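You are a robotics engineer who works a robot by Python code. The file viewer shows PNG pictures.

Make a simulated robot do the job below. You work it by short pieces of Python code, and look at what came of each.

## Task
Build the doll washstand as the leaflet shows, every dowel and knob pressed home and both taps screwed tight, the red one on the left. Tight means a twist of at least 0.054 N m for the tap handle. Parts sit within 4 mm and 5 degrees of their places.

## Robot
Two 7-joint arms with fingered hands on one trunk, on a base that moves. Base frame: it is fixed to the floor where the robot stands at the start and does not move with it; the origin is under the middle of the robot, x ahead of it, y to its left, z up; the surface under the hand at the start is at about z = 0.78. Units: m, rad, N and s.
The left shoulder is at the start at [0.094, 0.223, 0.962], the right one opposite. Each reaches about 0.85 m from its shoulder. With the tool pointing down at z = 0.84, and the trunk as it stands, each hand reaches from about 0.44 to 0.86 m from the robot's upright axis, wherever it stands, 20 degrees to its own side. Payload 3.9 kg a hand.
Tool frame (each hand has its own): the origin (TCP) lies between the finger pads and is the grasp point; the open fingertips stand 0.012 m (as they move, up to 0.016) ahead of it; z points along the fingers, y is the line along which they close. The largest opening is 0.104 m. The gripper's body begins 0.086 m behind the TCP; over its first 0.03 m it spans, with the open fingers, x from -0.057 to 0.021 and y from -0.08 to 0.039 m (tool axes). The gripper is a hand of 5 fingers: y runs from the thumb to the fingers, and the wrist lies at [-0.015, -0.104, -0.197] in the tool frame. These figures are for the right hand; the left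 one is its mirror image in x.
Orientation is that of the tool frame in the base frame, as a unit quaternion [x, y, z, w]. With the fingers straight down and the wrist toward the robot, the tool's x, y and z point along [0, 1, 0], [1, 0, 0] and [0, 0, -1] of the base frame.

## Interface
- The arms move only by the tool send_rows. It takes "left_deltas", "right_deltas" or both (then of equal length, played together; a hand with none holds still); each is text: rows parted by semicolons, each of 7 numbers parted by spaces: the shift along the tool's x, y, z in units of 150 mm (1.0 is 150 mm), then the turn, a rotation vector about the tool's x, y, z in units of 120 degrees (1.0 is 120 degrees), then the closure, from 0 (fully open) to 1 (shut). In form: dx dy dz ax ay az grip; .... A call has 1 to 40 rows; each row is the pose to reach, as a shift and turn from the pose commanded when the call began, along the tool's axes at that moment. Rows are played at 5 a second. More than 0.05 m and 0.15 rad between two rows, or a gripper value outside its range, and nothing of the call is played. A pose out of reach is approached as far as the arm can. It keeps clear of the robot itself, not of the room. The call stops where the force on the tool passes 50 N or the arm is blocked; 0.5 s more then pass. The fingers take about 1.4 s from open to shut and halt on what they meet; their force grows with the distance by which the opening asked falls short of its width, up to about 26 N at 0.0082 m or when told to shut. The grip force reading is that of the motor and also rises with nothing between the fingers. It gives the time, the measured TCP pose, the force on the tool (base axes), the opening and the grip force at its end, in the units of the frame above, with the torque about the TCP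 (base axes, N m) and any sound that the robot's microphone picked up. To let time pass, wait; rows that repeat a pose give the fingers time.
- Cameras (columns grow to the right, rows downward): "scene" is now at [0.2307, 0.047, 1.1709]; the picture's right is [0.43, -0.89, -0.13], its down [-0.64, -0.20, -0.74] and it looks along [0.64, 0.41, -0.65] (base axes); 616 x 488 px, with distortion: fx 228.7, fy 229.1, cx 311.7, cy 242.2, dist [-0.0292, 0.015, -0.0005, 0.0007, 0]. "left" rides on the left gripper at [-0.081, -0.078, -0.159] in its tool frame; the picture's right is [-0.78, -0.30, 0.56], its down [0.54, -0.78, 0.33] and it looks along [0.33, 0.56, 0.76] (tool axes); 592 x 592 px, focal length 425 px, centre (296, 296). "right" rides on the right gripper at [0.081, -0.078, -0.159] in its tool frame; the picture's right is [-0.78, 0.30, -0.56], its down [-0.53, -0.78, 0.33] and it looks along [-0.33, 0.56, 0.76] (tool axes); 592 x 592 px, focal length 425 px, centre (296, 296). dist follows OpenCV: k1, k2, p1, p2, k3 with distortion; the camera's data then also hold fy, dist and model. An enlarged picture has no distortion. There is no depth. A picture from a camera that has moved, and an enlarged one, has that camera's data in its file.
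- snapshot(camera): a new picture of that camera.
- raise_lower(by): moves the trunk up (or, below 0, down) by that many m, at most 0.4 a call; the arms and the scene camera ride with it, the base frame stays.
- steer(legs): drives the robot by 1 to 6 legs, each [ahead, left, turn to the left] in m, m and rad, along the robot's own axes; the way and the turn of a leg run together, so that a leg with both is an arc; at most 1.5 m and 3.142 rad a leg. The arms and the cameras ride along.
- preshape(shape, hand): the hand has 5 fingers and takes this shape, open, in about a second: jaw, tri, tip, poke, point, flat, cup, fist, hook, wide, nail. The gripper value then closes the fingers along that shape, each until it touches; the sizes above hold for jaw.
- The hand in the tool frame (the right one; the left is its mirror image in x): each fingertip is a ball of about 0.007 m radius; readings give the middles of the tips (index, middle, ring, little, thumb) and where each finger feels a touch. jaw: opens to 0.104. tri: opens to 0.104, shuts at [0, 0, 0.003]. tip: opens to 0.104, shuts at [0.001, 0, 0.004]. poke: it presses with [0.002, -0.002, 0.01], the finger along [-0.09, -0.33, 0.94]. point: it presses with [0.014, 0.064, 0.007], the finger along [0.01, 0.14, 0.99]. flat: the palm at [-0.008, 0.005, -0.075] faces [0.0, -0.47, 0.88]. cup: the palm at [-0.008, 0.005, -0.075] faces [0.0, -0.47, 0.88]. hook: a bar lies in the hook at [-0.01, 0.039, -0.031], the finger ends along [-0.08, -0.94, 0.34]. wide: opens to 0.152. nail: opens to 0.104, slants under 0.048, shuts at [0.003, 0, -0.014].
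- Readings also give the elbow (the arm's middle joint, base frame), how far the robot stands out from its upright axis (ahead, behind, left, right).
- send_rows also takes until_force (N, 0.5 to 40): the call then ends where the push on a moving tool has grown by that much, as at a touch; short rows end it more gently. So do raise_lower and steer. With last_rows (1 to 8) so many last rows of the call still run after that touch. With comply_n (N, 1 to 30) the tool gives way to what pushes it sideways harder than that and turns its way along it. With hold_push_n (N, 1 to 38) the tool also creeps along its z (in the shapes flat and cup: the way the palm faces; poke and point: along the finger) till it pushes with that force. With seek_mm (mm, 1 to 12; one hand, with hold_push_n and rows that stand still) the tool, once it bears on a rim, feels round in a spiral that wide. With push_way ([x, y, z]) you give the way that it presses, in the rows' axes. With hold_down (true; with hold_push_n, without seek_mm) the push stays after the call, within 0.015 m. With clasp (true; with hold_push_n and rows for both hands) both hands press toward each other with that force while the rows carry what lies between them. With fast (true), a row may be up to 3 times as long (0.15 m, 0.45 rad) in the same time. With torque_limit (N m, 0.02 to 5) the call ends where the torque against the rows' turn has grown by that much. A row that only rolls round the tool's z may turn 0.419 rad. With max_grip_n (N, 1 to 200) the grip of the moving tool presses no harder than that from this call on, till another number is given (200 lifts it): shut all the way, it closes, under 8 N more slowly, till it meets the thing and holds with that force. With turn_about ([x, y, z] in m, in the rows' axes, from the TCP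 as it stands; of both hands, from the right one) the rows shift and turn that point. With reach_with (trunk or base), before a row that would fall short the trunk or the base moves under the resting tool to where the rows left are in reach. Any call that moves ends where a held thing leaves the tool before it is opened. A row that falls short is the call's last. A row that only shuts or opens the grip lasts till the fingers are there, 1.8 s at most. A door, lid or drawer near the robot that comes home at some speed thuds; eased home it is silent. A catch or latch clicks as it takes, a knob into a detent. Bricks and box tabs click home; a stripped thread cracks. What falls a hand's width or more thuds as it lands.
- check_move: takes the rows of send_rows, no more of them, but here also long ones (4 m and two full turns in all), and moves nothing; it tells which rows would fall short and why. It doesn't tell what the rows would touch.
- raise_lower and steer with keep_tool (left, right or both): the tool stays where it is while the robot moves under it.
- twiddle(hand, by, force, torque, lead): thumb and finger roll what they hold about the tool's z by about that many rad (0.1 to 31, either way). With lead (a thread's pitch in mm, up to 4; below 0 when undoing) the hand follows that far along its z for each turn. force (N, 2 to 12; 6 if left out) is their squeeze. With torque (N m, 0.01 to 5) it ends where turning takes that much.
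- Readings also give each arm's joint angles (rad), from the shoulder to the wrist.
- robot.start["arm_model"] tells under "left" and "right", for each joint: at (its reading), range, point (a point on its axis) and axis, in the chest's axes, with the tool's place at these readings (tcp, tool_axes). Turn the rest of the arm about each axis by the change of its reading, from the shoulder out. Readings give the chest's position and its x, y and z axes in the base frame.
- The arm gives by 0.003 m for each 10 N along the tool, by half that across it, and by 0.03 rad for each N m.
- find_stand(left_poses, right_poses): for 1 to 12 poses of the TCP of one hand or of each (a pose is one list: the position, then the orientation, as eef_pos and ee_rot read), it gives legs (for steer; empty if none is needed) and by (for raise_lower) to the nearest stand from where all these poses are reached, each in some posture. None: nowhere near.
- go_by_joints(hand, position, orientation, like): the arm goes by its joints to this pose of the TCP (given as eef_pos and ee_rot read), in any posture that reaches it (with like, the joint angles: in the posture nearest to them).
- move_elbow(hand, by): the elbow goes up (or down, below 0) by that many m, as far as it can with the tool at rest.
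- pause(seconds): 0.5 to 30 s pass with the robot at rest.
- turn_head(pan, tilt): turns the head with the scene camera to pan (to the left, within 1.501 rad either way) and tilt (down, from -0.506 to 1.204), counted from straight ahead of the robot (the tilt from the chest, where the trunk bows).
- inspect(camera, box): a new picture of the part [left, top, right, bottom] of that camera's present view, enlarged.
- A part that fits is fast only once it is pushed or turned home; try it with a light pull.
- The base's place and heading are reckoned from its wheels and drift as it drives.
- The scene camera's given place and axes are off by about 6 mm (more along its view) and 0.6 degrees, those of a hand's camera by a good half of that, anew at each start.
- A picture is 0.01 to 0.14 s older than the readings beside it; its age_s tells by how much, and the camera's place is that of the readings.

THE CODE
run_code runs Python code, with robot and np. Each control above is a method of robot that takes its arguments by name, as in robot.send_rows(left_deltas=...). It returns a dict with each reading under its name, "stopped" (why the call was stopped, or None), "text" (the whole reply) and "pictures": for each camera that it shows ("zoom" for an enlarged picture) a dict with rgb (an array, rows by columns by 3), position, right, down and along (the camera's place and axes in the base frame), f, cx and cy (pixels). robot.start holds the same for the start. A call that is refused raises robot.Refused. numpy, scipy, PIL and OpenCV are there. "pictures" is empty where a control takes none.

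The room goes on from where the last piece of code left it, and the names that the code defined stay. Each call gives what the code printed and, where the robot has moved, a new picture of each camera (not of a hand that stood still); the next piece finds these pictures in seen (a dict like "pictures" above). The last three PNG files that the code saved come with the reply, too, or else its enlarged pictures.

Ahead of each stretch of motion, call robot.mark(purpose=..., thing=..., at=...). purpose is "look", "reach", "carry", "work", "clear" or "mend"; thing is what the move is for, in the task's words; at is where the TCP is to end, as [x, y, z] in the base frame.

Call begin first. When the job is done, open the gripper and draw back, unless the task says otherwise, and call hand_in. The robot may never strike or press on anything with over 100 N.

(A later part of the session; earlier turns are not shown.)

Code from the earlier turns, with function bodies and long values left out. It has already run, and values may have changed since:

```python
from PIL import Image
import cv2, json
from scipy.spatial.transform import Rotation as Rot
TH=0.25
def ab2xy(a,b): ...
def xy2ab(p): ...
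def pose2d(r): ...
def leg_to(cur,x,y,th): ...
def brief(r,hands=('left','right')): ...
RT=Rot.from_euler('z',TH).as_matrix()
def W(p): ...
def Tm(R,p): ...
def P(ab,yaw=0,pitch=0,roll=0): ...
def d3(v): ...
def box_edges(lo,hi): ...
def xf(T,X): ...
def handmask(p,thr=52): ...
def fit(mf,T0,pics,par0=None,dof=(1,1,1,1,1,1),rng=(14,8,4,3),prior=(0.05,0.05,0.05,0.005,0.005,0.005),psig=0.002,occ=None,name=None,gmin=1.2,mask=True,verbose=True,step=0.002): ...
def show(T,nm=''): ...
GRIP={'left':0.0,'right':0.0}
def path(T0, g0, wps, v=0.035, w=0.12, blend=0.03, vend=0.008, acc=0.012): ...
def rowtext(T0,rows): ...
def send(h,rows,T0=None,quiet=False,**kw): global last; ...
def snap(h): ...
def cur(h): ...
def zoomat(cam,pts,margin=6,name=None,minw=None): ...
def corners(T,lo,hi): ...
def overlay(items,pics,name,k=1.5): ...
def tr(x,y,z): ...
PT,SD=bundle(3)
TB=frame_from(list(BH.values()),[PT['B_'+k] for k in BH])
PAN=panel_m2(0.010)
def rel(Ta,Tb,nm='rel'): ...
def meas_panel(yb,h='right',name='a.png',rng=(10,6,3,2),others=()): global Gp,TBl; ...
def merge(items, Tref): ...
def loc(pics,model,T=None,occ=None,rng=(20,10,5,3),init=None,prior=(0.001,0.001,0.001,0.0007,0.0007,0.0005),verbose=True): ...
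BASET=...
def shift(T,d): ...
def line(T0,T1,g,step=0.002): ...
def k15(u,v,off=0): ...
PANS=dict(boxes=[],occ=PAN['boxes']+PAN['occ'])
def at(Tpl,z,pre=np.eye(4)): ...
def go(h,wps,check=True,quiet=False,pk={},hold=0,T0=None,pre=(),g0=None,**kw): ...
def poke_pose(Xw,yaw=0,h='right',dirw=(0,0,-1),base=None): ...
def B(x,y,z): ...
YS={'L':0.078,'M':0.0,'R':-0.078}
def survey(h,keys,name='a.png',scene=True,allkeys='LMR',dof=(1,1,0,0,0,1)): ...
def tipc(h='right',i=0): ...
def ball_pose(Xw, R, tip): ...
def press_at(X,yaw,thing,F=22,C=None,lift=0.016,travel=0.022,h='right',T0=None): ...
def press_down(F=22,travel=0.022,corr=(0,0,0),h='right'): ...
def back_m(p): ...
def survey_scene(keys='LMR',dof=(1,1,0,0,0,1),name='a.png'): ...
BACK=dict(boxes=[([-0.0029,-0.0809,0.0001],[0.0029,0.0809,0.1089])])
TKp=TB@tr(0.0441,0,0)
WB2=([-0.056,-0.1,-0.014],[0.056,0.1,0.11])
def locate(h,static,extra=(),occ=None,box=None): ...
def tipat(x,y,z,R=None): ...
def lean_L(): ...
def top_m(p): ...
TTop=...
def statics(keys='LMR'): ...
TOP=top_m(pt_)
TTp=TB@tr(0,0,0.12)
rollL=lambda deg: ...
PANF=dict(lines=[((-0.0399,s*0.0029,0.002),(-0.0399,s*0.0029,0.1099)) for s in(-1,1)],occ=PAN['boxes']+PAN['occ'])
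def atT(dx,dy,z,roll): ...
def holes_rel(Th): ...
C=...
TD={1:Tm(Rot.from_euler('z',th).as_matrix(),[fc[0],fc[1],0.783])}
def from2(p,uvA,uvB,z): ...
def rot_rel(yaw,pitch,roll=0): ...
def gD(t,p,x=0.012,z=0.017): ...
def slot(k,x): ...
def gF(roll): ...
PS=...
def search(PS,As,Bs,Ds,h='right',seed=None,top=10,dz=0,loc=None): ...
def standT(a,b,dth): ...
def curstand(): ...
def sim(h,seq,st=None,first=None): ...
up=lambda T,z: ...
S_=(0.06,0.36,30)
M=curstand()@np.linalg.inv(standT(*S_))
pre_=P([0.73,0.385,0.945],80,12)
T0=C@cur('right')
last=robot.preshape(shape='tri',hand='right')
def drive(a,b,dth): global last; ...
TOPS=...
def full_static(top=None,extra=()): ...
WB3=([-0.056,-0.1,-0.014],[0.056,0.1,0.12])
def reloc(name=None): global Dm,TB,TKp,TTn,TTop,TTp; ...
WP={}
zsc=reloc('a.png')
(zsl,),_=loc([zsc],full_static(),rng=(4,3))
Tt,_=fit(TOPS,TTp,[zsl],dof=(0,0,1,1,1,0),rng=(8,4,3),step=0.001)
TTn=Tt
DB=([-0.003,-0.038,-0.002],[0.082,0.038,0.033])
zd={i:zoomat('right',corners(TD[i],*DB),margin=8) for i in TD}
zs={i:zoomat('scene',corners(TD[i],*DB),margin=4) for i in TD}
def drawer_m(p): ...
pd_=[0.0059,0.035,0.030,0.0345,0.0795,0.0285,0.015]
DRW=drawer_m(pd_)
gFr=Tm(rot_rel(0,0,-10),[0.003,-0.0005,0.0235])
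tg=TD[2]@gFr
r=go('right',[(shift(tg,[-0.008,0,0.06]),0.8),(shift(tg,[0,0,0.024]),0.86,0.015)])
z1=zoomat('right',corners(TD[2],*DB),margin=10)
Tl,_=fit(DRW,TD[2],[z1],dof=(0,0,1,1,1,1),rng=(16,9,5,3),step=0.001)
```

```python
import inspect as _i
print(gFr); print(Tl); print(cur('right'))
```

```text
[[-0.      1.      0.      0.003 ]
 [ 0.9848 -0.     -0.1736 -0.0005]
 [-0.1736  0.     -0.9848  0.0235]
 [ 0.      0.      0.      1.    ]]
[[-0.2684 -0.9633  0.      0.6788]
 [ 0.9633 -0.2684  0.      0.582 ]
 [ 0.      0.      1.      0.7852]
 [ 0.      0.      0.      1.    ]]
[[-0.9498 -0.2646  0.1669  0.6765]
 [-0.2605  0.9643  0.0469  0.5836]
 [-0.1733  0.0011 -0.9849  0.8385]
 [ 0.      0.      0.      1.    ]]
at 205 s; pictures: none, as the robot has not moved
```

```python
ps=snap('scene');pr=snap('right')
Image.fromarray(cv2.resize(ps['rgb'],None,fx=2,fy=2,interpolation=cv2.INTER_CUBIC)).save('s.png')
Image.fromarray(cv2.resize(pr['rgb'],None,fx=1.7,fy=1.7,interpolation=cv2.INTER_CUBIC)).save('r.png')
print(DRW); print(last['text'])
```

```text
{'boxes': [([0, -0.035, 0], [0.0059, 0.035, 0.03])], 'lines': [((0.0059, -0.0345, 0.0285), (0.0795, -0.0345, 0.0285)), ((0.0059, -0.032, 0.0285), (0.0795, -0.032, 0.0285)), ((0.0059, 0.0345, 0.0285), (0.0795, 0.0345, 0.0285)), ((0.0059, 0.032, 0.0285), (0.0795, 0.032, 0.0285)), ((0.0059, -0.0345, 0), (0.0795, -0.0345, 0)), ((0.0059, 0.0345, 0), (0.0795, 0.0345, 0)), ((0.0795, -0.0345, 0), (0.0795, -0.0345, 0.0285)), ((0.0795, 0.0345, 0), (0.0795, 0.0345, 0.0285)), ((0.0795, -0.0345, 0.0285), (0.0795, -0.032, 0.0285)), ((0.0795, 0.0345, 0.0285), (0.0795, 0.032, 0.0285))], 'occ': [([0.0059, -0.0345, 0], [0.0795, -0.032, 0.0285]), ([0.0059, 0.032, 0], [0.0795, 0.0345, 0.0285]), ([0.0765, -0.0345, 0], [0.079, 0.0345, 0.0275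]), ([0.0059, -0.0345, 0], [0.0795, 0.0345, 0.0025])], 'circles': [((0, 0, 0.015), (1, 0, 0), 0.0022)]}
clock: 205.5
left_eef_pos: [-0.1036, 0.9629, 1.129]
left_ee_rot: [0.385, 0.923, -0.001, 0.002]
left_contact_force: [0.0, -0.8, 0.8]
left_moment: [0.02, 0.05, -0.02]
left_opening: 0.1036
left_grasp_force: 0.0
left_shape: jaw
left_fingertips: [[-0.0068, 0.0585, 0.0033], [0.0107, 0.0591, 0.0039], [0.0288, 0.0603, 0.0005], [0.0436, 0.0578, -0.0196], [0.001, -0.0597, 0.0013]]
left_joint angles: [0.555, 1.696, 0.332, 1.784, 1.717, -1.649, 0.255]
left_elbow: [-0.3855, 0.784, 1.1291]
right_eef_pos: [0.6777, 0.583, 0.838]
right_ee_rot: [-0.134, 0.987, 0.013, 0.086]
right_contact_force: [-0.8, 0.1, -0.5]
right_moment: [0.0, 0.01, -0.01]
right_opening: 0.0135
right_grasp_force: 0.1
right_shape: tri
right_fingertips: [[0.0092, 0.0133, 0.004], [-0.0084, 0.0132, 0.0032], [-0.0252, -0.0066, -0.056], [-0.0372, -0.0078, -0.0629], [0.0006, -0.0117, 0.0018]]
right_joint angles: [1.527, 0.796, -1.358, 0.934, 1.895, -1.079, -1.114]
right_elbow: [0.4829, 0.2492, 1.0399]
right joints allow a turn about the tool's z of: [3.142, -0.349]
trunk travel left (down, up): [-0.199, 0.192]
robot x, y, heading: [-0.0352, 0.3633, 0.78]
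stands out: [0.712, 0.415, 0.611, 0.512]
chest position: [-0.0273, 0.3695, 1.0832]
chest axes: [[0.7041, 0.6976, -0.133], [-0.7039, 0.7103, -0.0006], [0.094, 0.0941, 0.9911]]
head pan, tilt: [-0.25, 0.649]
at 205 s; pictures: s.png, r.png
```

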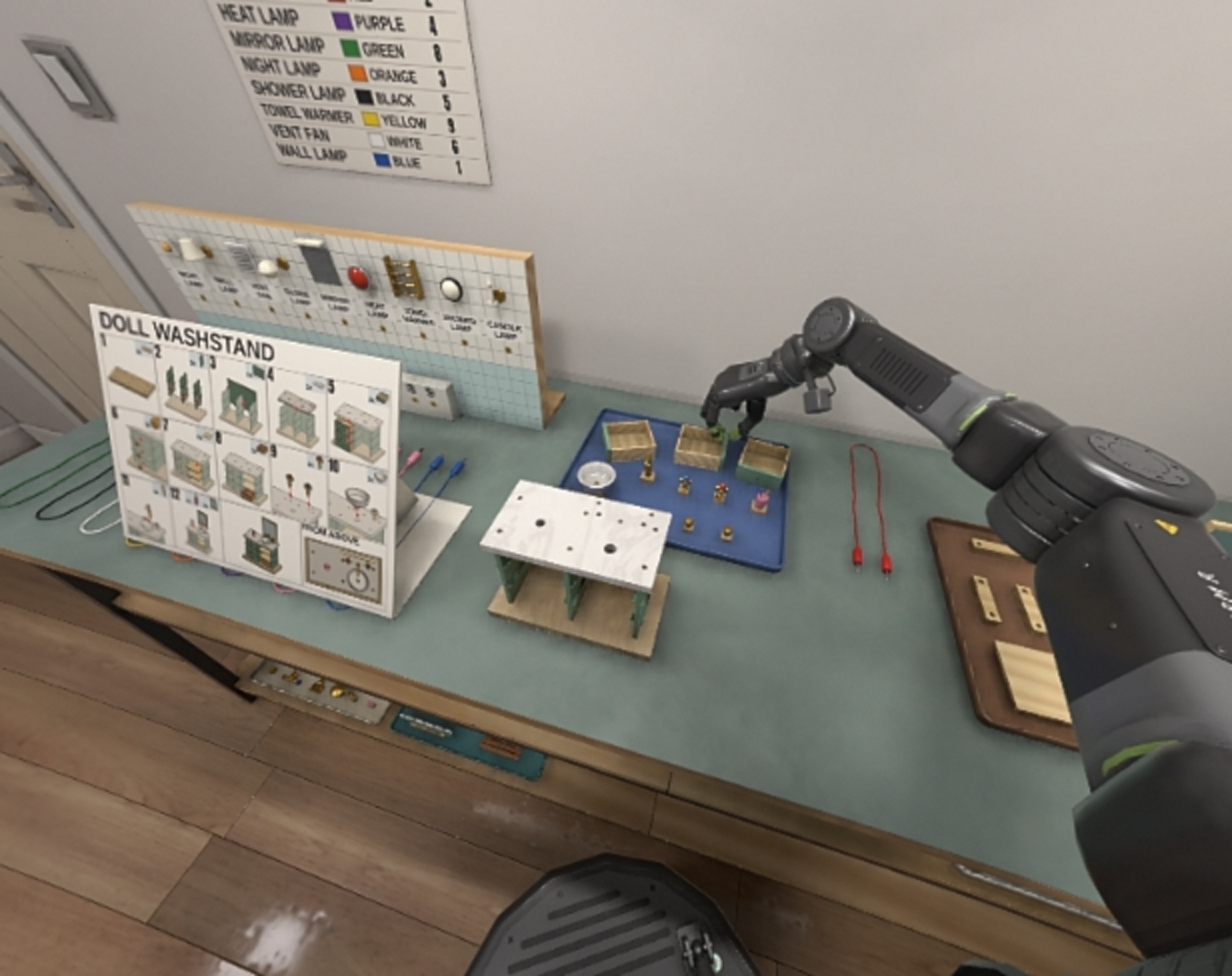

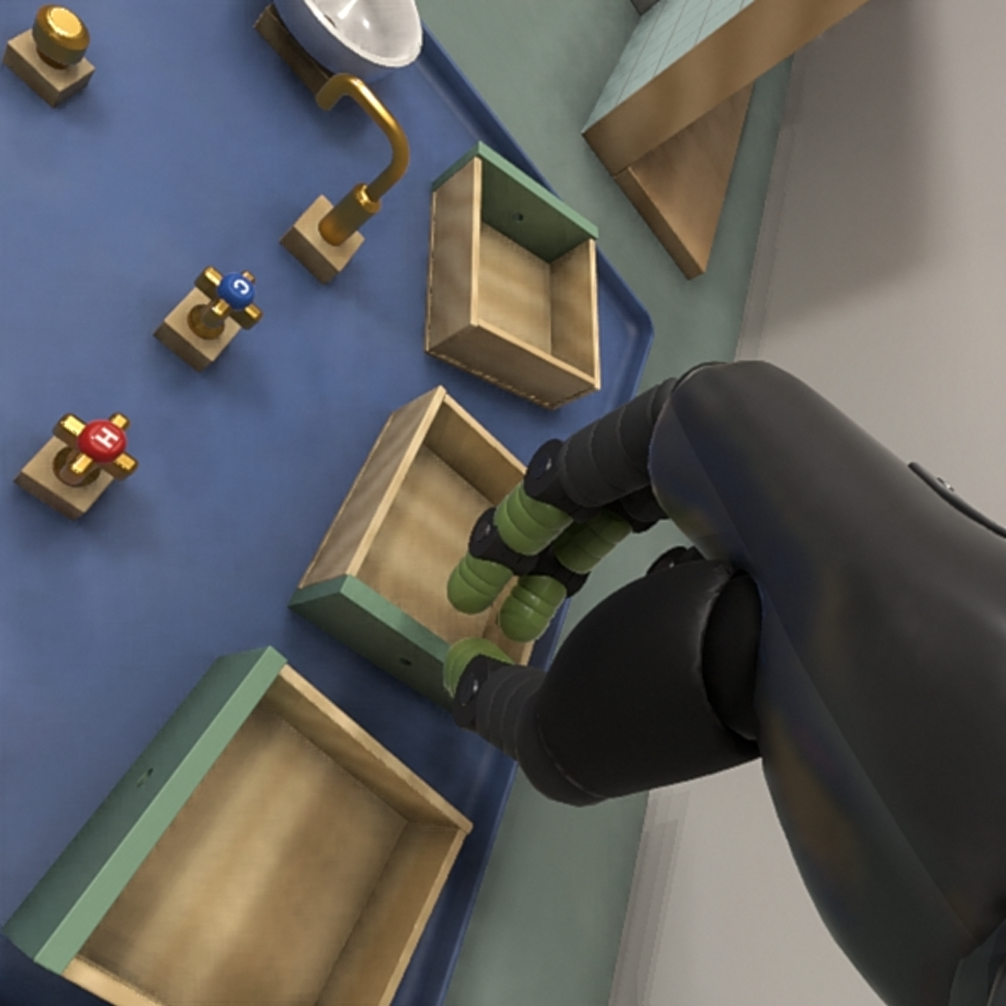

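```python
Tg=shift(Tl@gFr,[0,0,0.001])
T0=cur('right')
r=send('right',line(T0,Tg,0.86,0.005),T0,until_force=4,max_grip_n=8)
print(r['text'])
Tc=cur('right');rel(Tg,Tc)
```

```text
t 207.4 stopped: None base [-0.0352, 0.3633, 0.78]
right pos [0.6787, 0.5845, 0.8089] ab [0.8022 0.3984 0.8089] q [-0.134, 0.987, 0.013, 0.086] F [-0.3, 0.1, 0.1] M [0.01, 0.01, 0.0] open 0.0132 gf 0.0 j [1.494, 0.778, -1.388, 0.901, 1.929, -1.028, -1.159]
  > right joints allow a turn about the tool's z of: [3.142, -0.349]
clock: 207.4
left_eef_pos: [-0.1035, 0.9629, 1.1289]
left_ee_rot: [0.385, 0.923, -0.002, 0.002]
left_contact_force: [0.0, 0.7, -0.2]
left_moment: [-0.01, -0.03, 0.04]
left_opening: 0.1036
left_grasp_force: 0.1
left_shape: jaw
left_fingertips: [[-0.0068, 0.0585, 0.0033], [0.0107, 0.0591, 0.0039], [0.0288, 0.0603, 0.0005], [0.0436, 0.0578, -0.0196], [0.001, -0.0597, 0.0013]]
left_joint angles: [0.555, 1.698, 0.332, 1.782, 1.719, -1.649, 0.253]
left_elbow: [-0.3855, 0.784, 1.1291]
right_eef_pos: [0.6787, 0.5845, 0.8089]
right_ee_rot: [-0.134, 0.987, 0.013, 0.086]
right_contact_force: [-0.3, 0.1, 0.1]
right_moment: [0.01, 0.01, 0.0]
right_opening: 0.0132
right_grasp_force: 0.0
right_shape: tri
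right_fingertips: [[0.0088, 0.015, 0.0038], [-0.0098, 0.0142, 0.0041], [-0.0252, -0.0066, -0.056], [-0.0376, -0.0074, -0.0614], [0.0004, -0.0156, 0.003]]
right_joint angles: [1.494, 0.778, -1.388, 0.901, 1.929, -1.028, -1.159]
right_elbow: [0.4822, 0.2571, 1.0323]
right joints allow a turn about the tool's z of: [3.142, -0.349]
trunk travel left (down, up): [-0.199, 0.192]
robot x, y, heading: [-0.0352, 0.3633, 0.78]
stands out: [0.714, 0.415, 0.611, 0.507]
chest position: [-0.0271, 0.3697, 1.0828]
chest axes: [[0.704, 0.6975, -0.1336], [-0.7039, 0.7103, -0.0006], [0.0945, 0.0945, 0.991]]
head pan, tilt: [-0.25, 0.649]
rel mm [0.17 0.59 0.5 ] deg [-0.08  0.05  0.33]
at 207 s; pictures: scene, right
```

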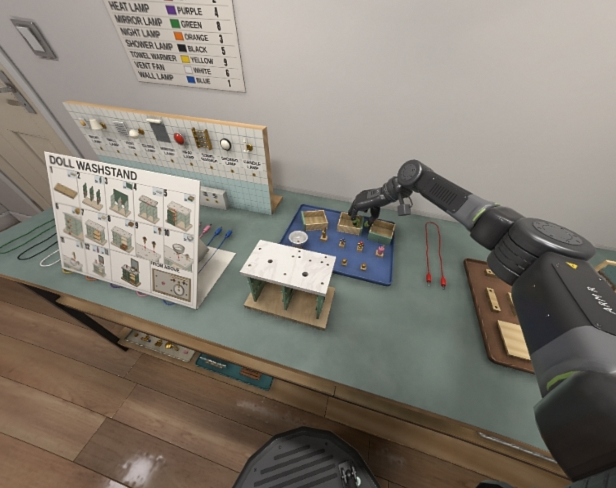

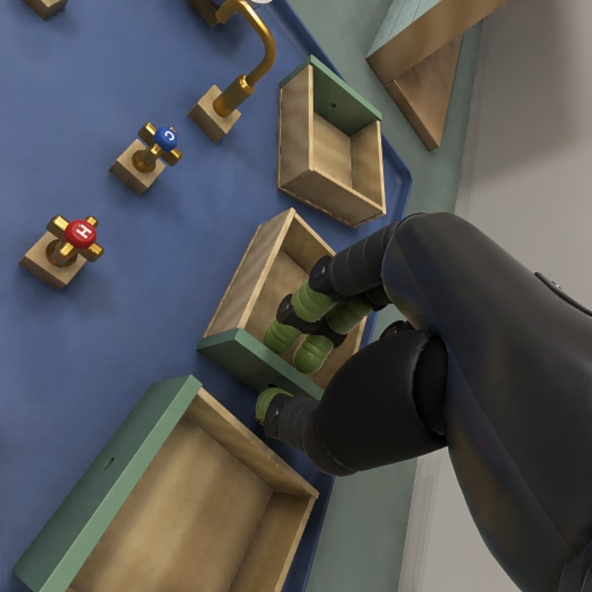

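```python
T0=cur('right')
r=send('right',[(T0,0.9),(T0,1.0)],T0,max_grip_n=8)
print(r['right_fingertips'])
z=zoomat('right',corners(Tl,*DB),name='a.png')
Th,_=fit(DRW,Tl,[z],rng=(10,6,4,3),step=0.001,dof=(1,1,1,1,1,1),prior=(0.01,0.01,0.01,0.001,0.001,0.001),name='b.png')
show(Th);Tc=cur('right');Gp=np.linalg.inv(Tc)@Th;rel(Th,Tc)
```

```text
t 208.9 stopped: None base [-0.0352, 0.3633, 0.78]
right pos [0.6784, 0.5848, 0.8085] ab [0.802  0.3988 0.8085] q [-0.137, 0.987, 0.013, 0.085] F [0.1, 0.3, 0.9] M [0.01, -0.02, 0.01] open 0.0036 gf 7.8 j [1.492, 0.775, -1.386, 0.894, 1.932, -1.033, -1.169]
  > left_mean force: [-0.03, -0.13, -0.01]
  > right_mean force: [-0.12, -0.29, 0.13]
  > right_touch: [[0.0079, 0.0034, 0.0042], [-0.0096, 0.0021, 0.0029], -, -, [0.0, -0.0028, 0.003]]
  > right joints allow a turn about the tool's z of: [3.142, -0.349]
[[0.0078, 0.0081, 0.0042], [-0.0093, 0.0084, 0.0035], [-0.025, -0.0066, -0.0596], [-0.0361, -0.0071, -0.0667], [0.0004, -0.0087, 0.0033]]
fit n [449] med [0.46] moved [-8.8  3.  25.2 -0.5 -1.   1.3] sd [1.16 1.45 0.94 0.1  0.09 0.15] par []
 ab [0.8026 0.3954 0.7864] rpy [-0.5   0.18 92.69]
rel mm [ 2.98  0.81 23.04] deg [179.85   9.4   88.78]
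at 209 s; pictures: scene, right, a.png, b.png
```

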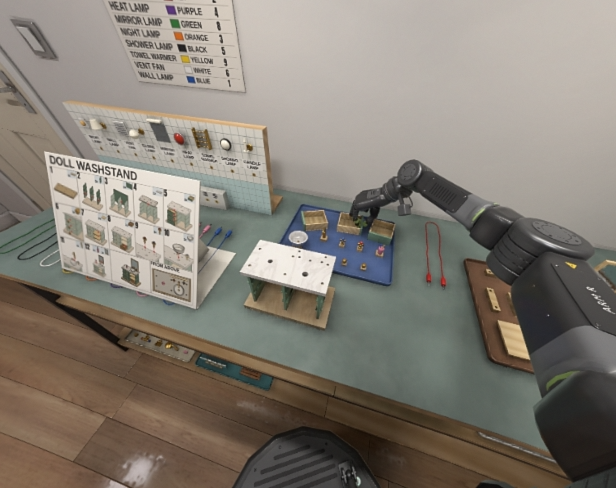

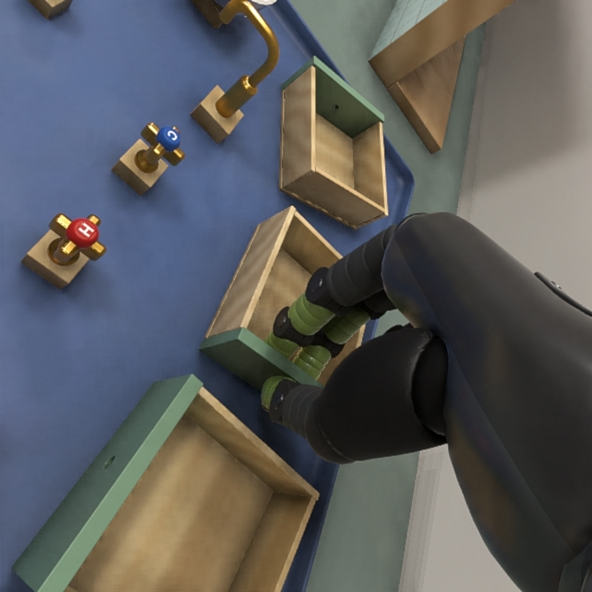

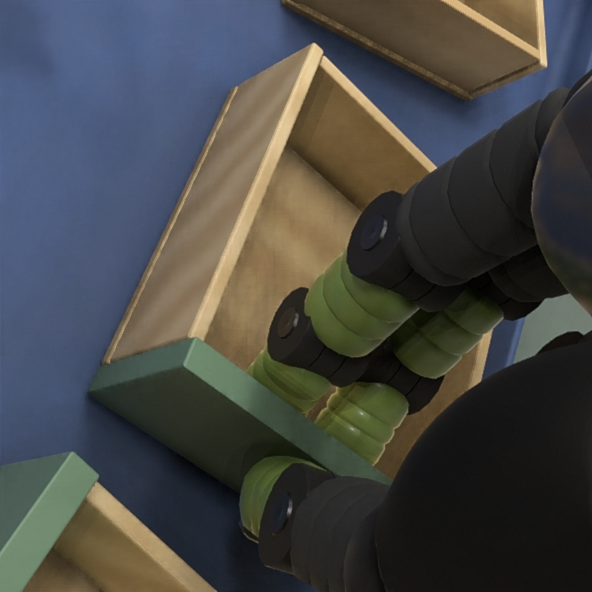

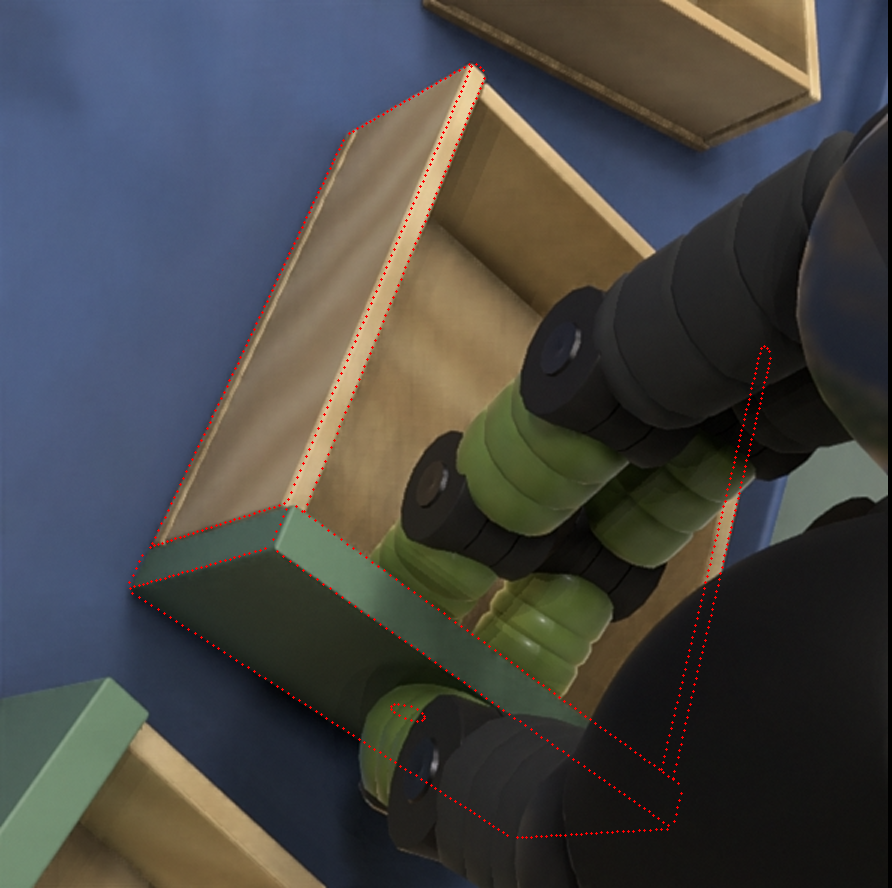

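```python
Tend=slot(0,-0.13)@np.linalg.inv(Gp)
robot.mark(purpose='carry',thing='first drawer',at=list(map(float,(slot(0,-0.08)@np.linalg.inv(Gp))[:3,3])))
T0=cur('right')
r=go('right',[(shift(T0,[0,0,0.012]),1.0,0.03),(shift(T0,[-0.01,0,0.07]),1.0,0.10)])
Tc=cur('right');z=zoomat('right',corners(Tc@Gp,*DB))
Th,_=fit(DRW,Tc@Gp,[z],rng=(20,12,6,4,3),step=0.001,prior=(0.05,0.05,0.05,0.001,0.001,0.001),name='b.png')
show(Th);rel(Tc@Gp,Th);print(r['right_fingertips'])
```

```text
t 210.3 stopped: None base [-0.0352, 0.3633, 0.78]
right pos [0.6696, 0.5819, 0.8793] ab [0.7927 0.3981 0.8793] q [-0.137, 0.987, 0.012, 0.085] F [-0.6, 0.5, 0.8] M [0.0, 0.0, -0.01] open 0.0033 gf 8.5 j [1.625, 0.833, -1.408, 1.005, 1.913, -1.119, -1.049]
  > right_touch: [[0.0083, 0.0037, 0.0044], [-0.0085, 0.003, 0.0036], -, -, [0.0002, -0.0031, 0.0032]]
  > right joints allow a turn about the tool's z of: [3.316, -0.524]
   rows 4 err mm [ 1.9 -1.2 -0.5] mrad [-1. -1.  2.]
fit n [435] med [0.79] moved [-6.7 56.4 -8.  -1.7  0.4  1.8] sd [1.65 2.06 1.19 0.14 0.12 0.19] par []
 ab [0.7942 0.3925 0.8578] rpy [-0.96  3.33 92.1 ]
rel mm [-1.69  0.44  1.82] deg [-0.4   3.23 -0.47]
[[0.0078, 0.0081, 0.0042], [-0.0094, 0.0078, 0.0041], [-0.025, -0.0042, -0.0659], [-0.0365, -0.0062, -0.0709], [0.0005, -0.0084, 0.0031]]
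at 210 s; pictures: scene, right, b.png
```

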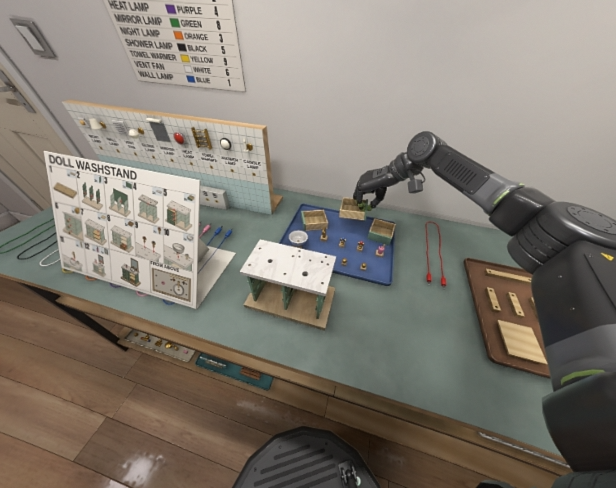

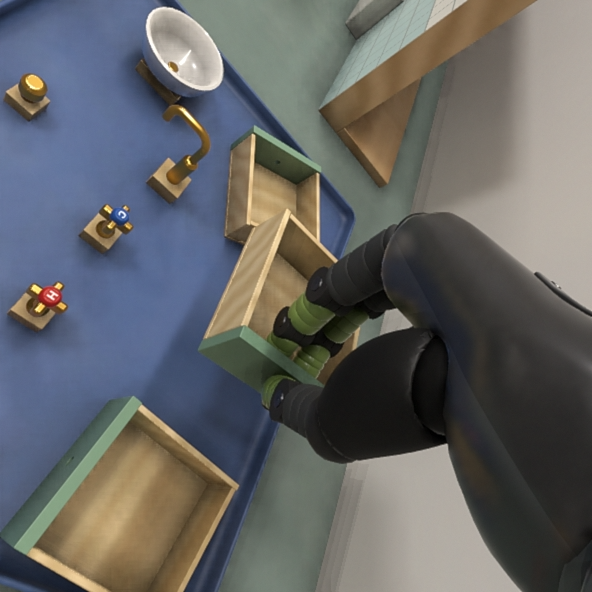

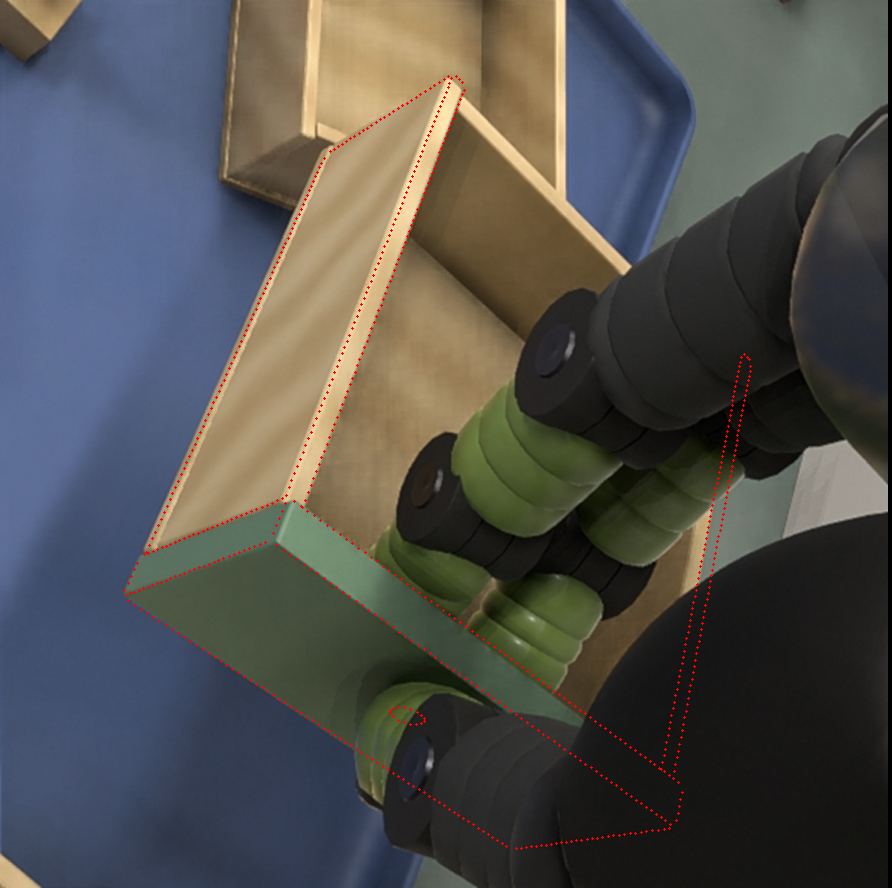

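```python
Gp=np.linalg.inv(Tc)@Th;Gi=np.linalg.inv(Gp)
def DP(a,b,z,yaw): return Tm(RT@Rot.from_euler('z',yaw,degrees=True).as_matrix(),W([a,b,z]))
show(slot(0,-0.14))
w1=DP(0.66,0.46,0.955,62)@Gi
w2=shift(slot(0,-0.145),[0,0,0.157])@Gi
w3=shift(slot(0,-0.142),[0,0,0.012])@Gi
wps=[(w1,1.0),(w2,1.0),(w3,1.0,0.025)]
rows=path(cur('right'),1.0,wps,v=0.032,w=0.11,blend=0.025,acc=0.008)
print(len(rows))
for T,g in rows:
    D=np.linalg.inv(TB)@T@Gp;c=corners(D,*DB);print((D[:3,3]*1000).round(0),'x',(c[:,0].min()*1000).round(0),(c[:,0].max()*1000).round(0),'zmin',(c[:,2].min()*1000).round(0))
print(robot.check_move(right_deltas=rowtext(cur('right'),rows))['text'])
```

```text
ab [0.3426 0.573  0.7981] rpy [ 0.    0.   -0.14]
24
[ 303. -136.   68.] x 264.0 341.0 zmin 61.0
[ 288. -128.   79.] x 249.0 330.0 zmin 73.0
[ 267. -118.   94.] x 228.0 316.0 zmin 89.0
[ 243. -106.  112.] x 205.0 298.0 zmin 107.0
[218. -94. 129.] x 181.0 281.0 zmin 126.0
[194. -82. 147.] x 158.0 263.0 zmin 144.0
[168. -70. 158.] x 133.0 241.0 zmin 155.0
[138. -60. 159.] x 105.0 216.0 zmin 157.0
[107. -49. 159.] x 77.0 190.0 zmin 157.0
[ 77. -39. 159.] x 49.0 163.0 zmin 157.0
[ 47. -28. 159.] x 21.0 135.0 zmin 157.0
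[ 16. -18. 159.] x -6.0 106.0 zmin 157.0
[-14.  -7. 159.] x -33.0 77.0 zmin 157.0
[-44.   4. 159.] x -60.0 46.0 zmin 157.0
[-74.  14. 159.] x -86.0 14.0 zmin 157.0
[-105.   25.  159.] x -113.0 -18.0 zmin 157.0
[-132.   34.  157.] x -137.0 -49.0 zmin 155.0
[-143.   39.  144.] x -147.0 -61.0 zmin 142.0
[-144.   39.  120.] x -147.0 -62.0 zmin 118.0
[-144.   39.   95.] x -147.0 -62.0 zmin 93.0
[-143.   39.   70.] x -146.0 -61.0 zmin 68.0
[-143.   39.   46.] x -146.0 -61.0 zmin 44.0
[-142.   39.   26.] x -145.0 -60.0 zmin 24.0
[-142.   39.   14.] x -145.0 -60.0 zmin 12.0
every row is in reach
right fingertips at the last pose, as now bent (base frame): [[0.196, 0.651, 0.825], [0.2, 0.635, 0.828], [0.185, 0.626, 0.899], [0.185, 0.615, 0.906], [0.182, 0.64, 0.827]]
at 210 s; pictures: scene
```

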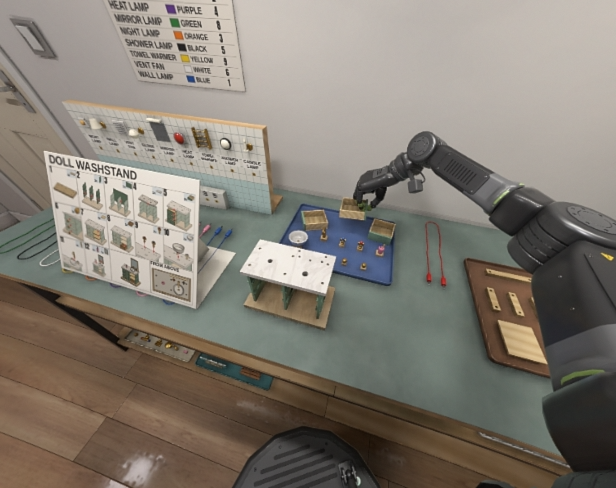

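```python
r=go('right',wps,pk=dict(v=0.032,w=0.11,blend=0.025,acc=0.008))
print(r['right_fingertips'])
pr=snap('right');Image.fromarray(cv2.resize(pr['rgb'],None,fx=1.7,fy=1.7,interpolation=cv2.INTER_CUBIC)).save('r.png')
Tc=cur('right')
zs=zoomat('scene',np.vstack([corners(TB,*WB2),corners(Tc@Gp,*DB)]),name='s.png')
```

```text
t 215.5 stopped: None base [-0.0352, 0.3633, 0.78]
right pos [0.1883, 0.6432, 0.8286] ab [0.3416 0.5766 0.8286] q [0.617, 0.782, -0.026, 0.079] F [-0.5, 0.4, -0.2] M [-0.01, 0.03, 0.02] open 0.0034 gf 7.9 j [1.759, -0.126, -1.784, 1.885, 1.264, -2.005, 2.47]
  > right_touch: [[0.0093, 0.0023, 0.0035], [-0.0107, 0.0032, 0.0039], -, -, [0.0004, -0.003, 0.0025]]
  > right joints allow a turn about the tool's z of: [0.698, -5.061]
   rows 24 err mm [-1.4  2.4 -2.4] mrad [ 0.  1. -5.]
[[0.0101, 0.0086, 0.0039], [-0.0099, 0.0081, 0.0033], [-0.025, -0.0042, -0.0659], [-0.0365, -0.0062, -0.0709], [0.0, -0.0087, 0.0033]]
at 216 s; pictures: scene, right, r.png, s.png
```

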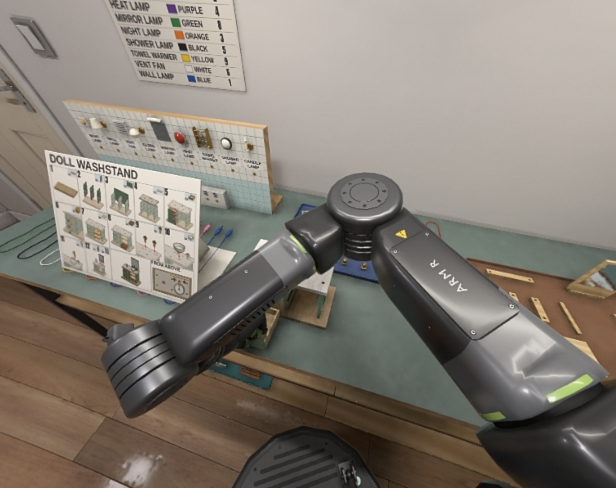

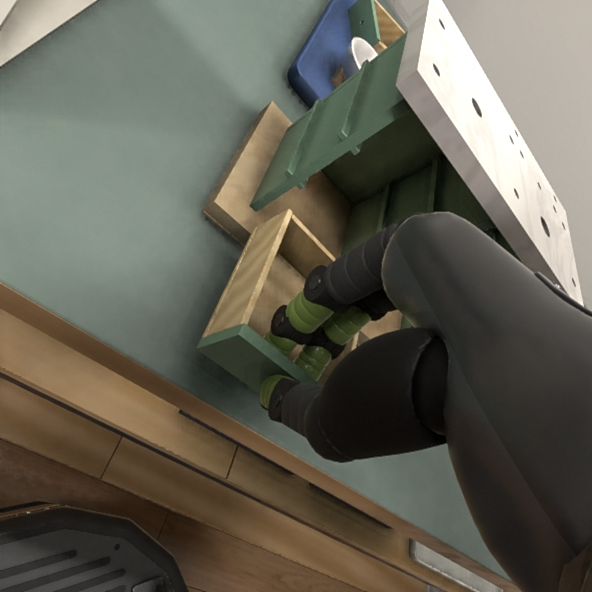

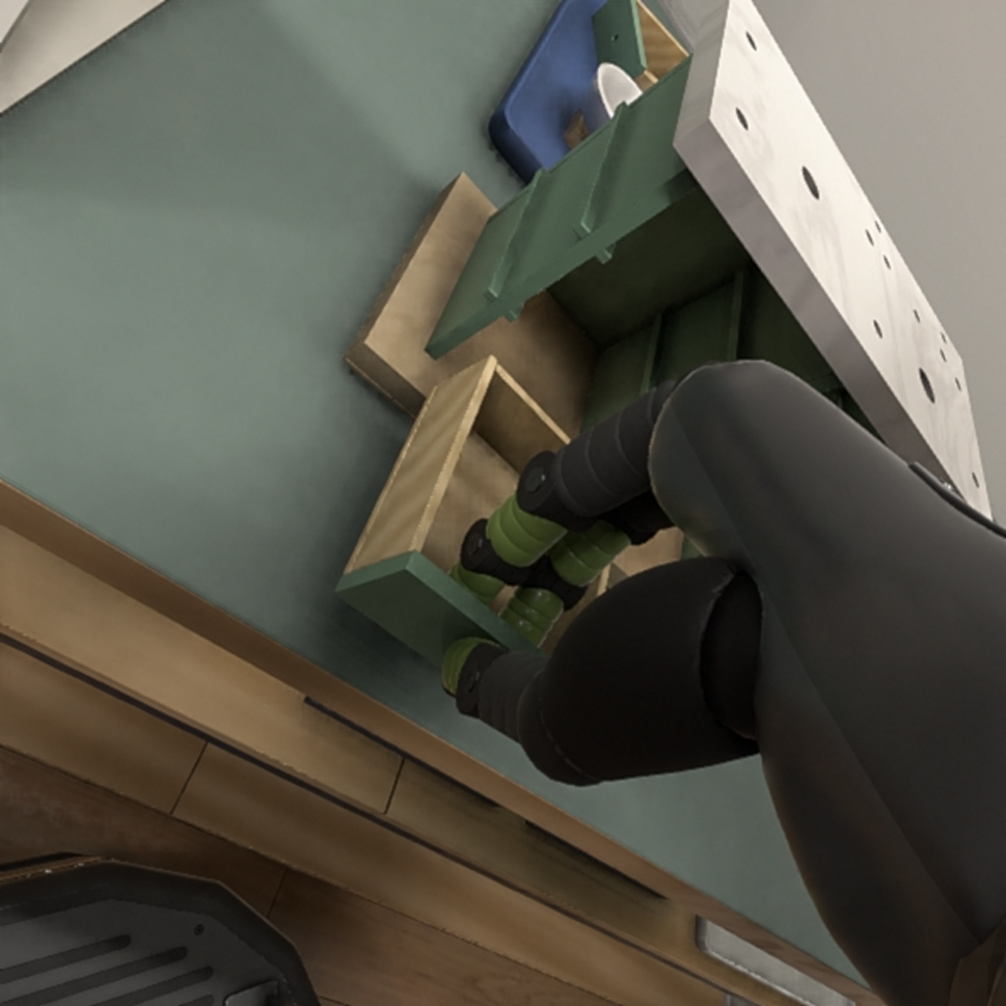

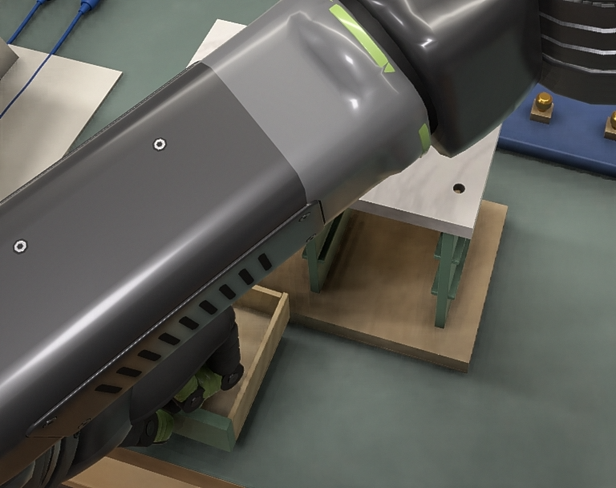

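```python
print(WB2,WB3,DB); print(TOPS.keys(),BASET.keys(),PANS)
ST=full_static(top=TOPS)
Tc=cur('right');Tg=Tc@Gp
zw=zoomat('right',corners(TB,[-0.056,-0.1,-0.014],[0.056,0.1,0.12]))
z1=zoomat('right',corners(Tg,*DB))
(zw,z1),C=loc([zw,z1],ST,occ=[(Tg,DRW)])
Th,_=fit(DRW,C@Tg,[z1],rng=(14,8,5,3),step=0.001,prior=(0.05,0.05,0.05,0.001,0.001,0.001));rel(TB,Th,'hand')
overlay([(Th,DRW),(TB,ST)],[zw,z1],'a.png')
rel(TB,C@TB,'C')
```

```text
([-0.056, -0.1, -0.014], [0.056, 0.1, 0.11]) ([-0.056, -0.1, -0.014], [0.056, 0.1, 0.12]) ([-0.003, -0.038, -0.002], [0.082, 0.038, 0.033])
dict_keys(['lines', 'occ', 'circles']) dict_keys(['lines', 'occ', 'circles']) {'boxes': [], 'occ': [([-0.0399, -0.0029000000000000002, 0.0001], [0.0399, 0.0029000000000000002, 0.1099]), ([-0.0395, -0.0072, 0.0338], [0.0402, 0.0072, 0.0388]), ([-0.0395, -0.0072, 0.0718], [0.0402, 0.0072, 0.0768])]}
fit n [665, 29] med [0.12, 0.13] moved [ 0.3 -1.4  2.7 -0.3 -0.6 -0.3] sd [0.28 0.39 0.86 0.1  0.05 0.03] par []
fit n [325] med [0.68] moved [ 33.3   6.8 -15.7   0.1   1.2  -1.4] sd [2.12 3.79 1.74 0.39 0.27 0.4 ] par []
hand mm [-142.87   43.59   10.67] deg [ 1.91  0.55 -0.78]
C mm [0.32 0.63 0.28] deg [-0.02  0.08 -0.15]
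at 216 s; pictures: a.png
```

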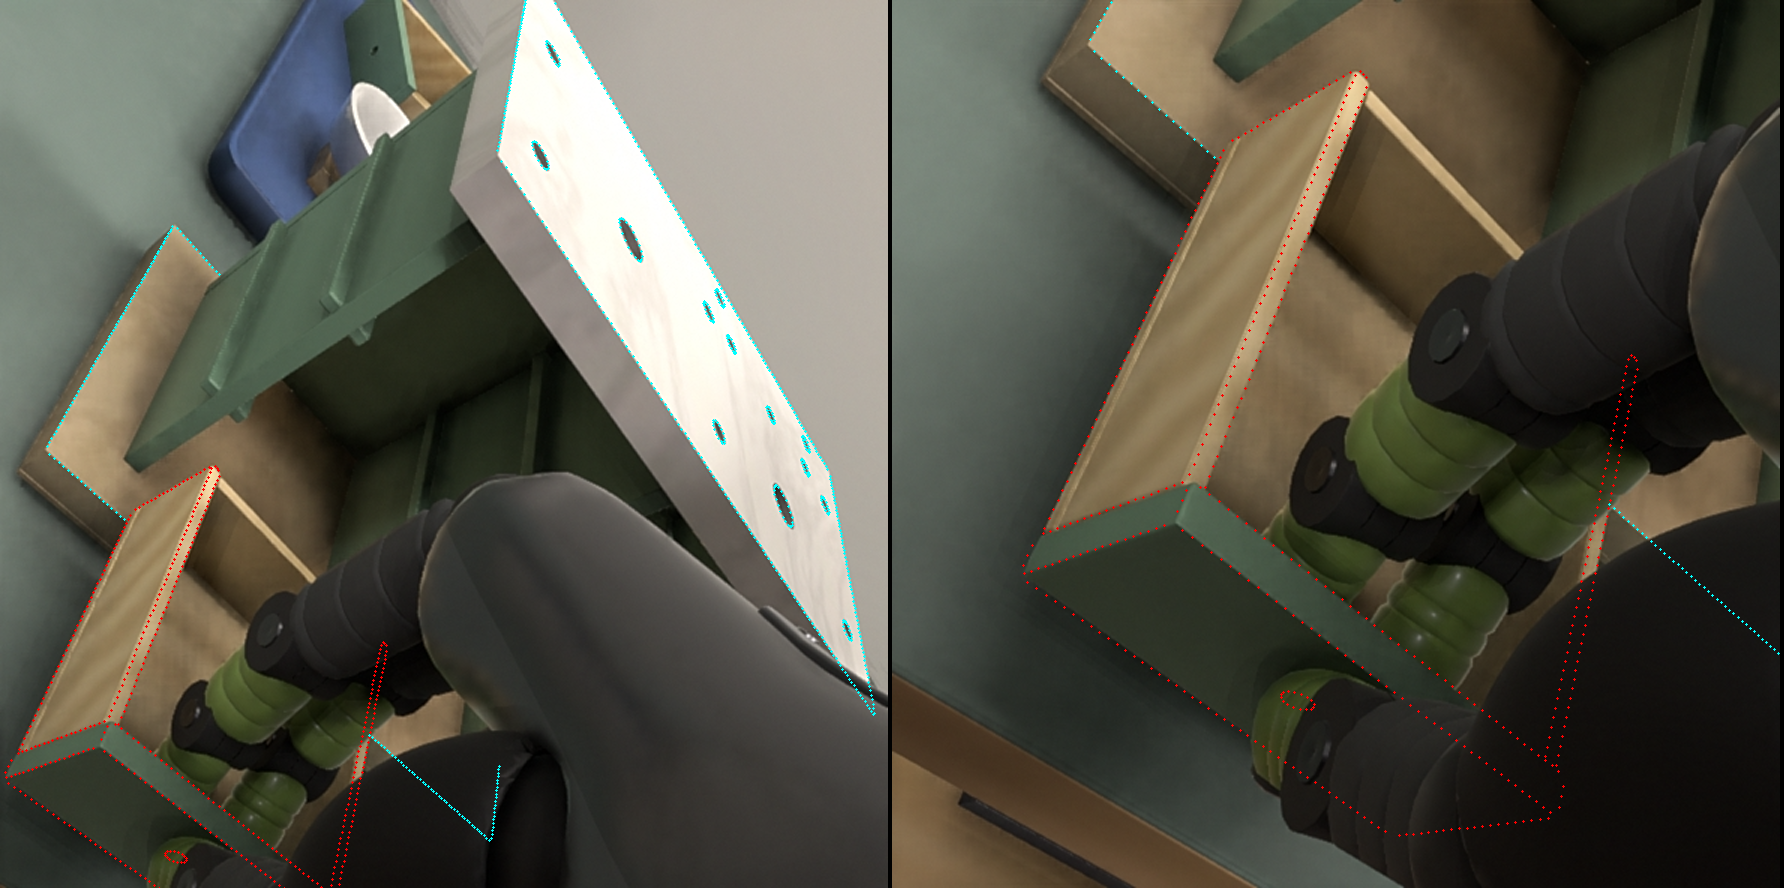

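```python
print(PAN,PANF)
Tg2=Th
zs=zoomat('scene',np.vstack([corners(TB,[-0.056,-0.1,-0.014],[0.056,0.02,0.12])]))
zs2=zoomat('scene',np.vstack([corners(Th,[0,-0.036,0],[0.11,0.0,0.03])]))
overlay([(Th,DRW),(TB,ST)]+[(TB@tr(0,YS[k],0),PAN) for k in 'MR'],[zs,zs2],'a.png')
```

```text
{'boxes': [([-0.0399, -0.0029000000000000002, 0.0001], [0.0399, 0.0029000000000000002, 0.1099])], 'occ': [([-0.0395, -0.0072, 0.0338], [0.0402, 0.0072, 0.0388]), ([-0.0395, -0.0072, 0.0718], [0.0402, 0.0072, 0.0768])], 'cyls': [([-0.025, 0, 0.1105], [-0.025, 0, 0.115], 0.0025), ([0.025, 0, 0.1105], [0.025, 0, 0.115], 0.0025), ([-0.025, 0, -0.0005], [-0.025, 0, -0.0085], 0.0025), ([0.025, 0, -0.0005], [0.025, 0, -0.0085], 0.0025)]} {'lines': [((-0.0399, -0.0029, 0.002), (-0.0399, -0.0029, 0.1099)), ((-0.0399, 0.0029, 0.002), (-0.0399, 0.0029, 0.1099))], 'occ': [([-0.0399, -0.0029000000000000002, 0.0001], [0.0399, 0.0029000000000000002, 0.1099]), ([-0.0395, -0.0072, 0.0338], [0.0402, 0.0072, 0.0388]), ([-0.0395, -0.0072, 0.0718], [0.0402, 0.0072, 0.0768])]}
at 216 s; pictures: a.png
```

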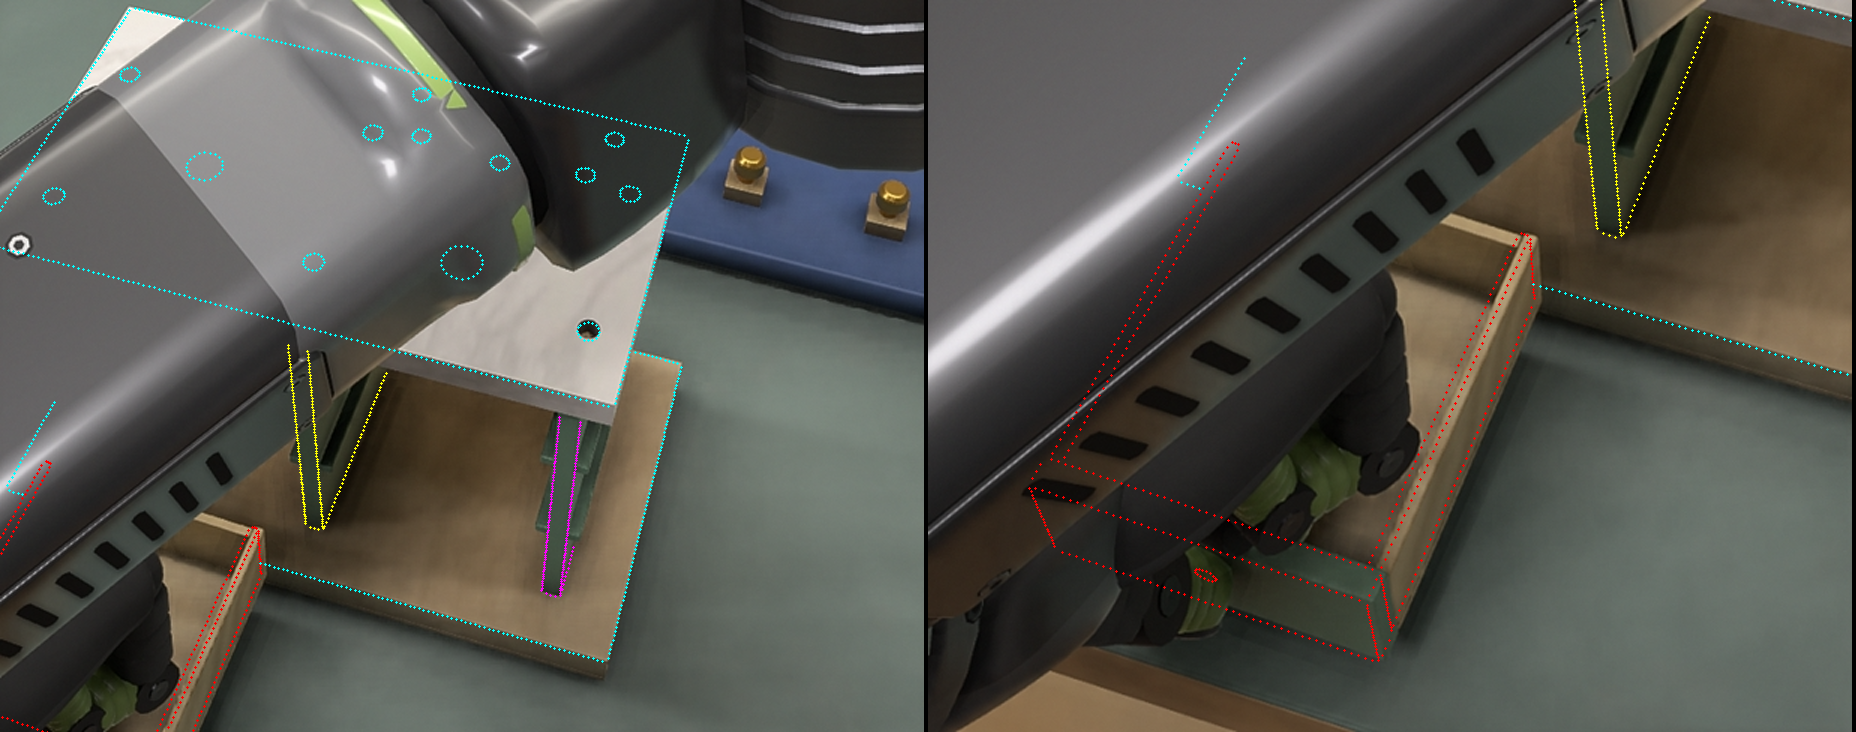

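```python
_hm=handmask
def handmask(p,thr=52):
    m=_hm(p,thr) if not p.get('nohm') else np.zeros(p['rgb'].shape[:2],bool)
    return m|p['mask'] if 'mask' in p else m
def polymask(p,poly,k=1.5,x0=0):
    m=np.zeros(p['rgb'].shape[:2],np.uint8);cv2.fillPoly(m,[((np.array(poly)-[x0,0])/k).astype(np.int32)],1);q=dict(p);q['mask']=m>0;return q
zsm=polymask(zs,[(0,0),(100,0),(60,100),(110,85),(220,0),(924,0),(924,170),(740,150),(690,200),(580,280),(530,265),(400,350),(340,410),(200,520),(180,600),(180,732),(0,732)])
zs2m=polymask(zs2,[(928,0),(1720,0),(1640,70),(1400,270),(1430,470),(1240,540),(1240,660),(928,732)],x0=928)
STs=merge([(TB,ST)]+[(TB@tr(0,YS[k],0),PANF) for k in 'MR'],TB)
(za,zb),Cs=loc([zsm,zs2m],STs,occ=[(Th,DRW)],rng=(6,4,3))
zb['mask']=zs2m['mask'];za['mask']=zsm['mask']
Th,_=fit(DRW,Th,[z1,zb],rng=(8,5,3),step=0.001,prior=(0.05,0.05,0.05,0.003,0.003,0.003));rel(TB,Th,'both')
overlay([(Th,DRW),(TB,STs)],[z1,zb],'a.png')
```

```text
fit n [488, 119] med [0.23, 0.3] moved [-1.   0.   0.3  0.  -0.   0.9] sd [0.73 0.55 0.74 0.11 0.06 0.22] par []
fit n [314, 267] med [0.48, 0.45] moved [ 6.6  6.2 -3.3  0.9 -0.9 -1.8] sd [1.7  1.45 0.73 0.07 0.05 0.07] par []
both mm [-142.02   42.73    8.81] deg [ 2.29  0.92 -0.95]
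at 216 s; pictures: a.png
```

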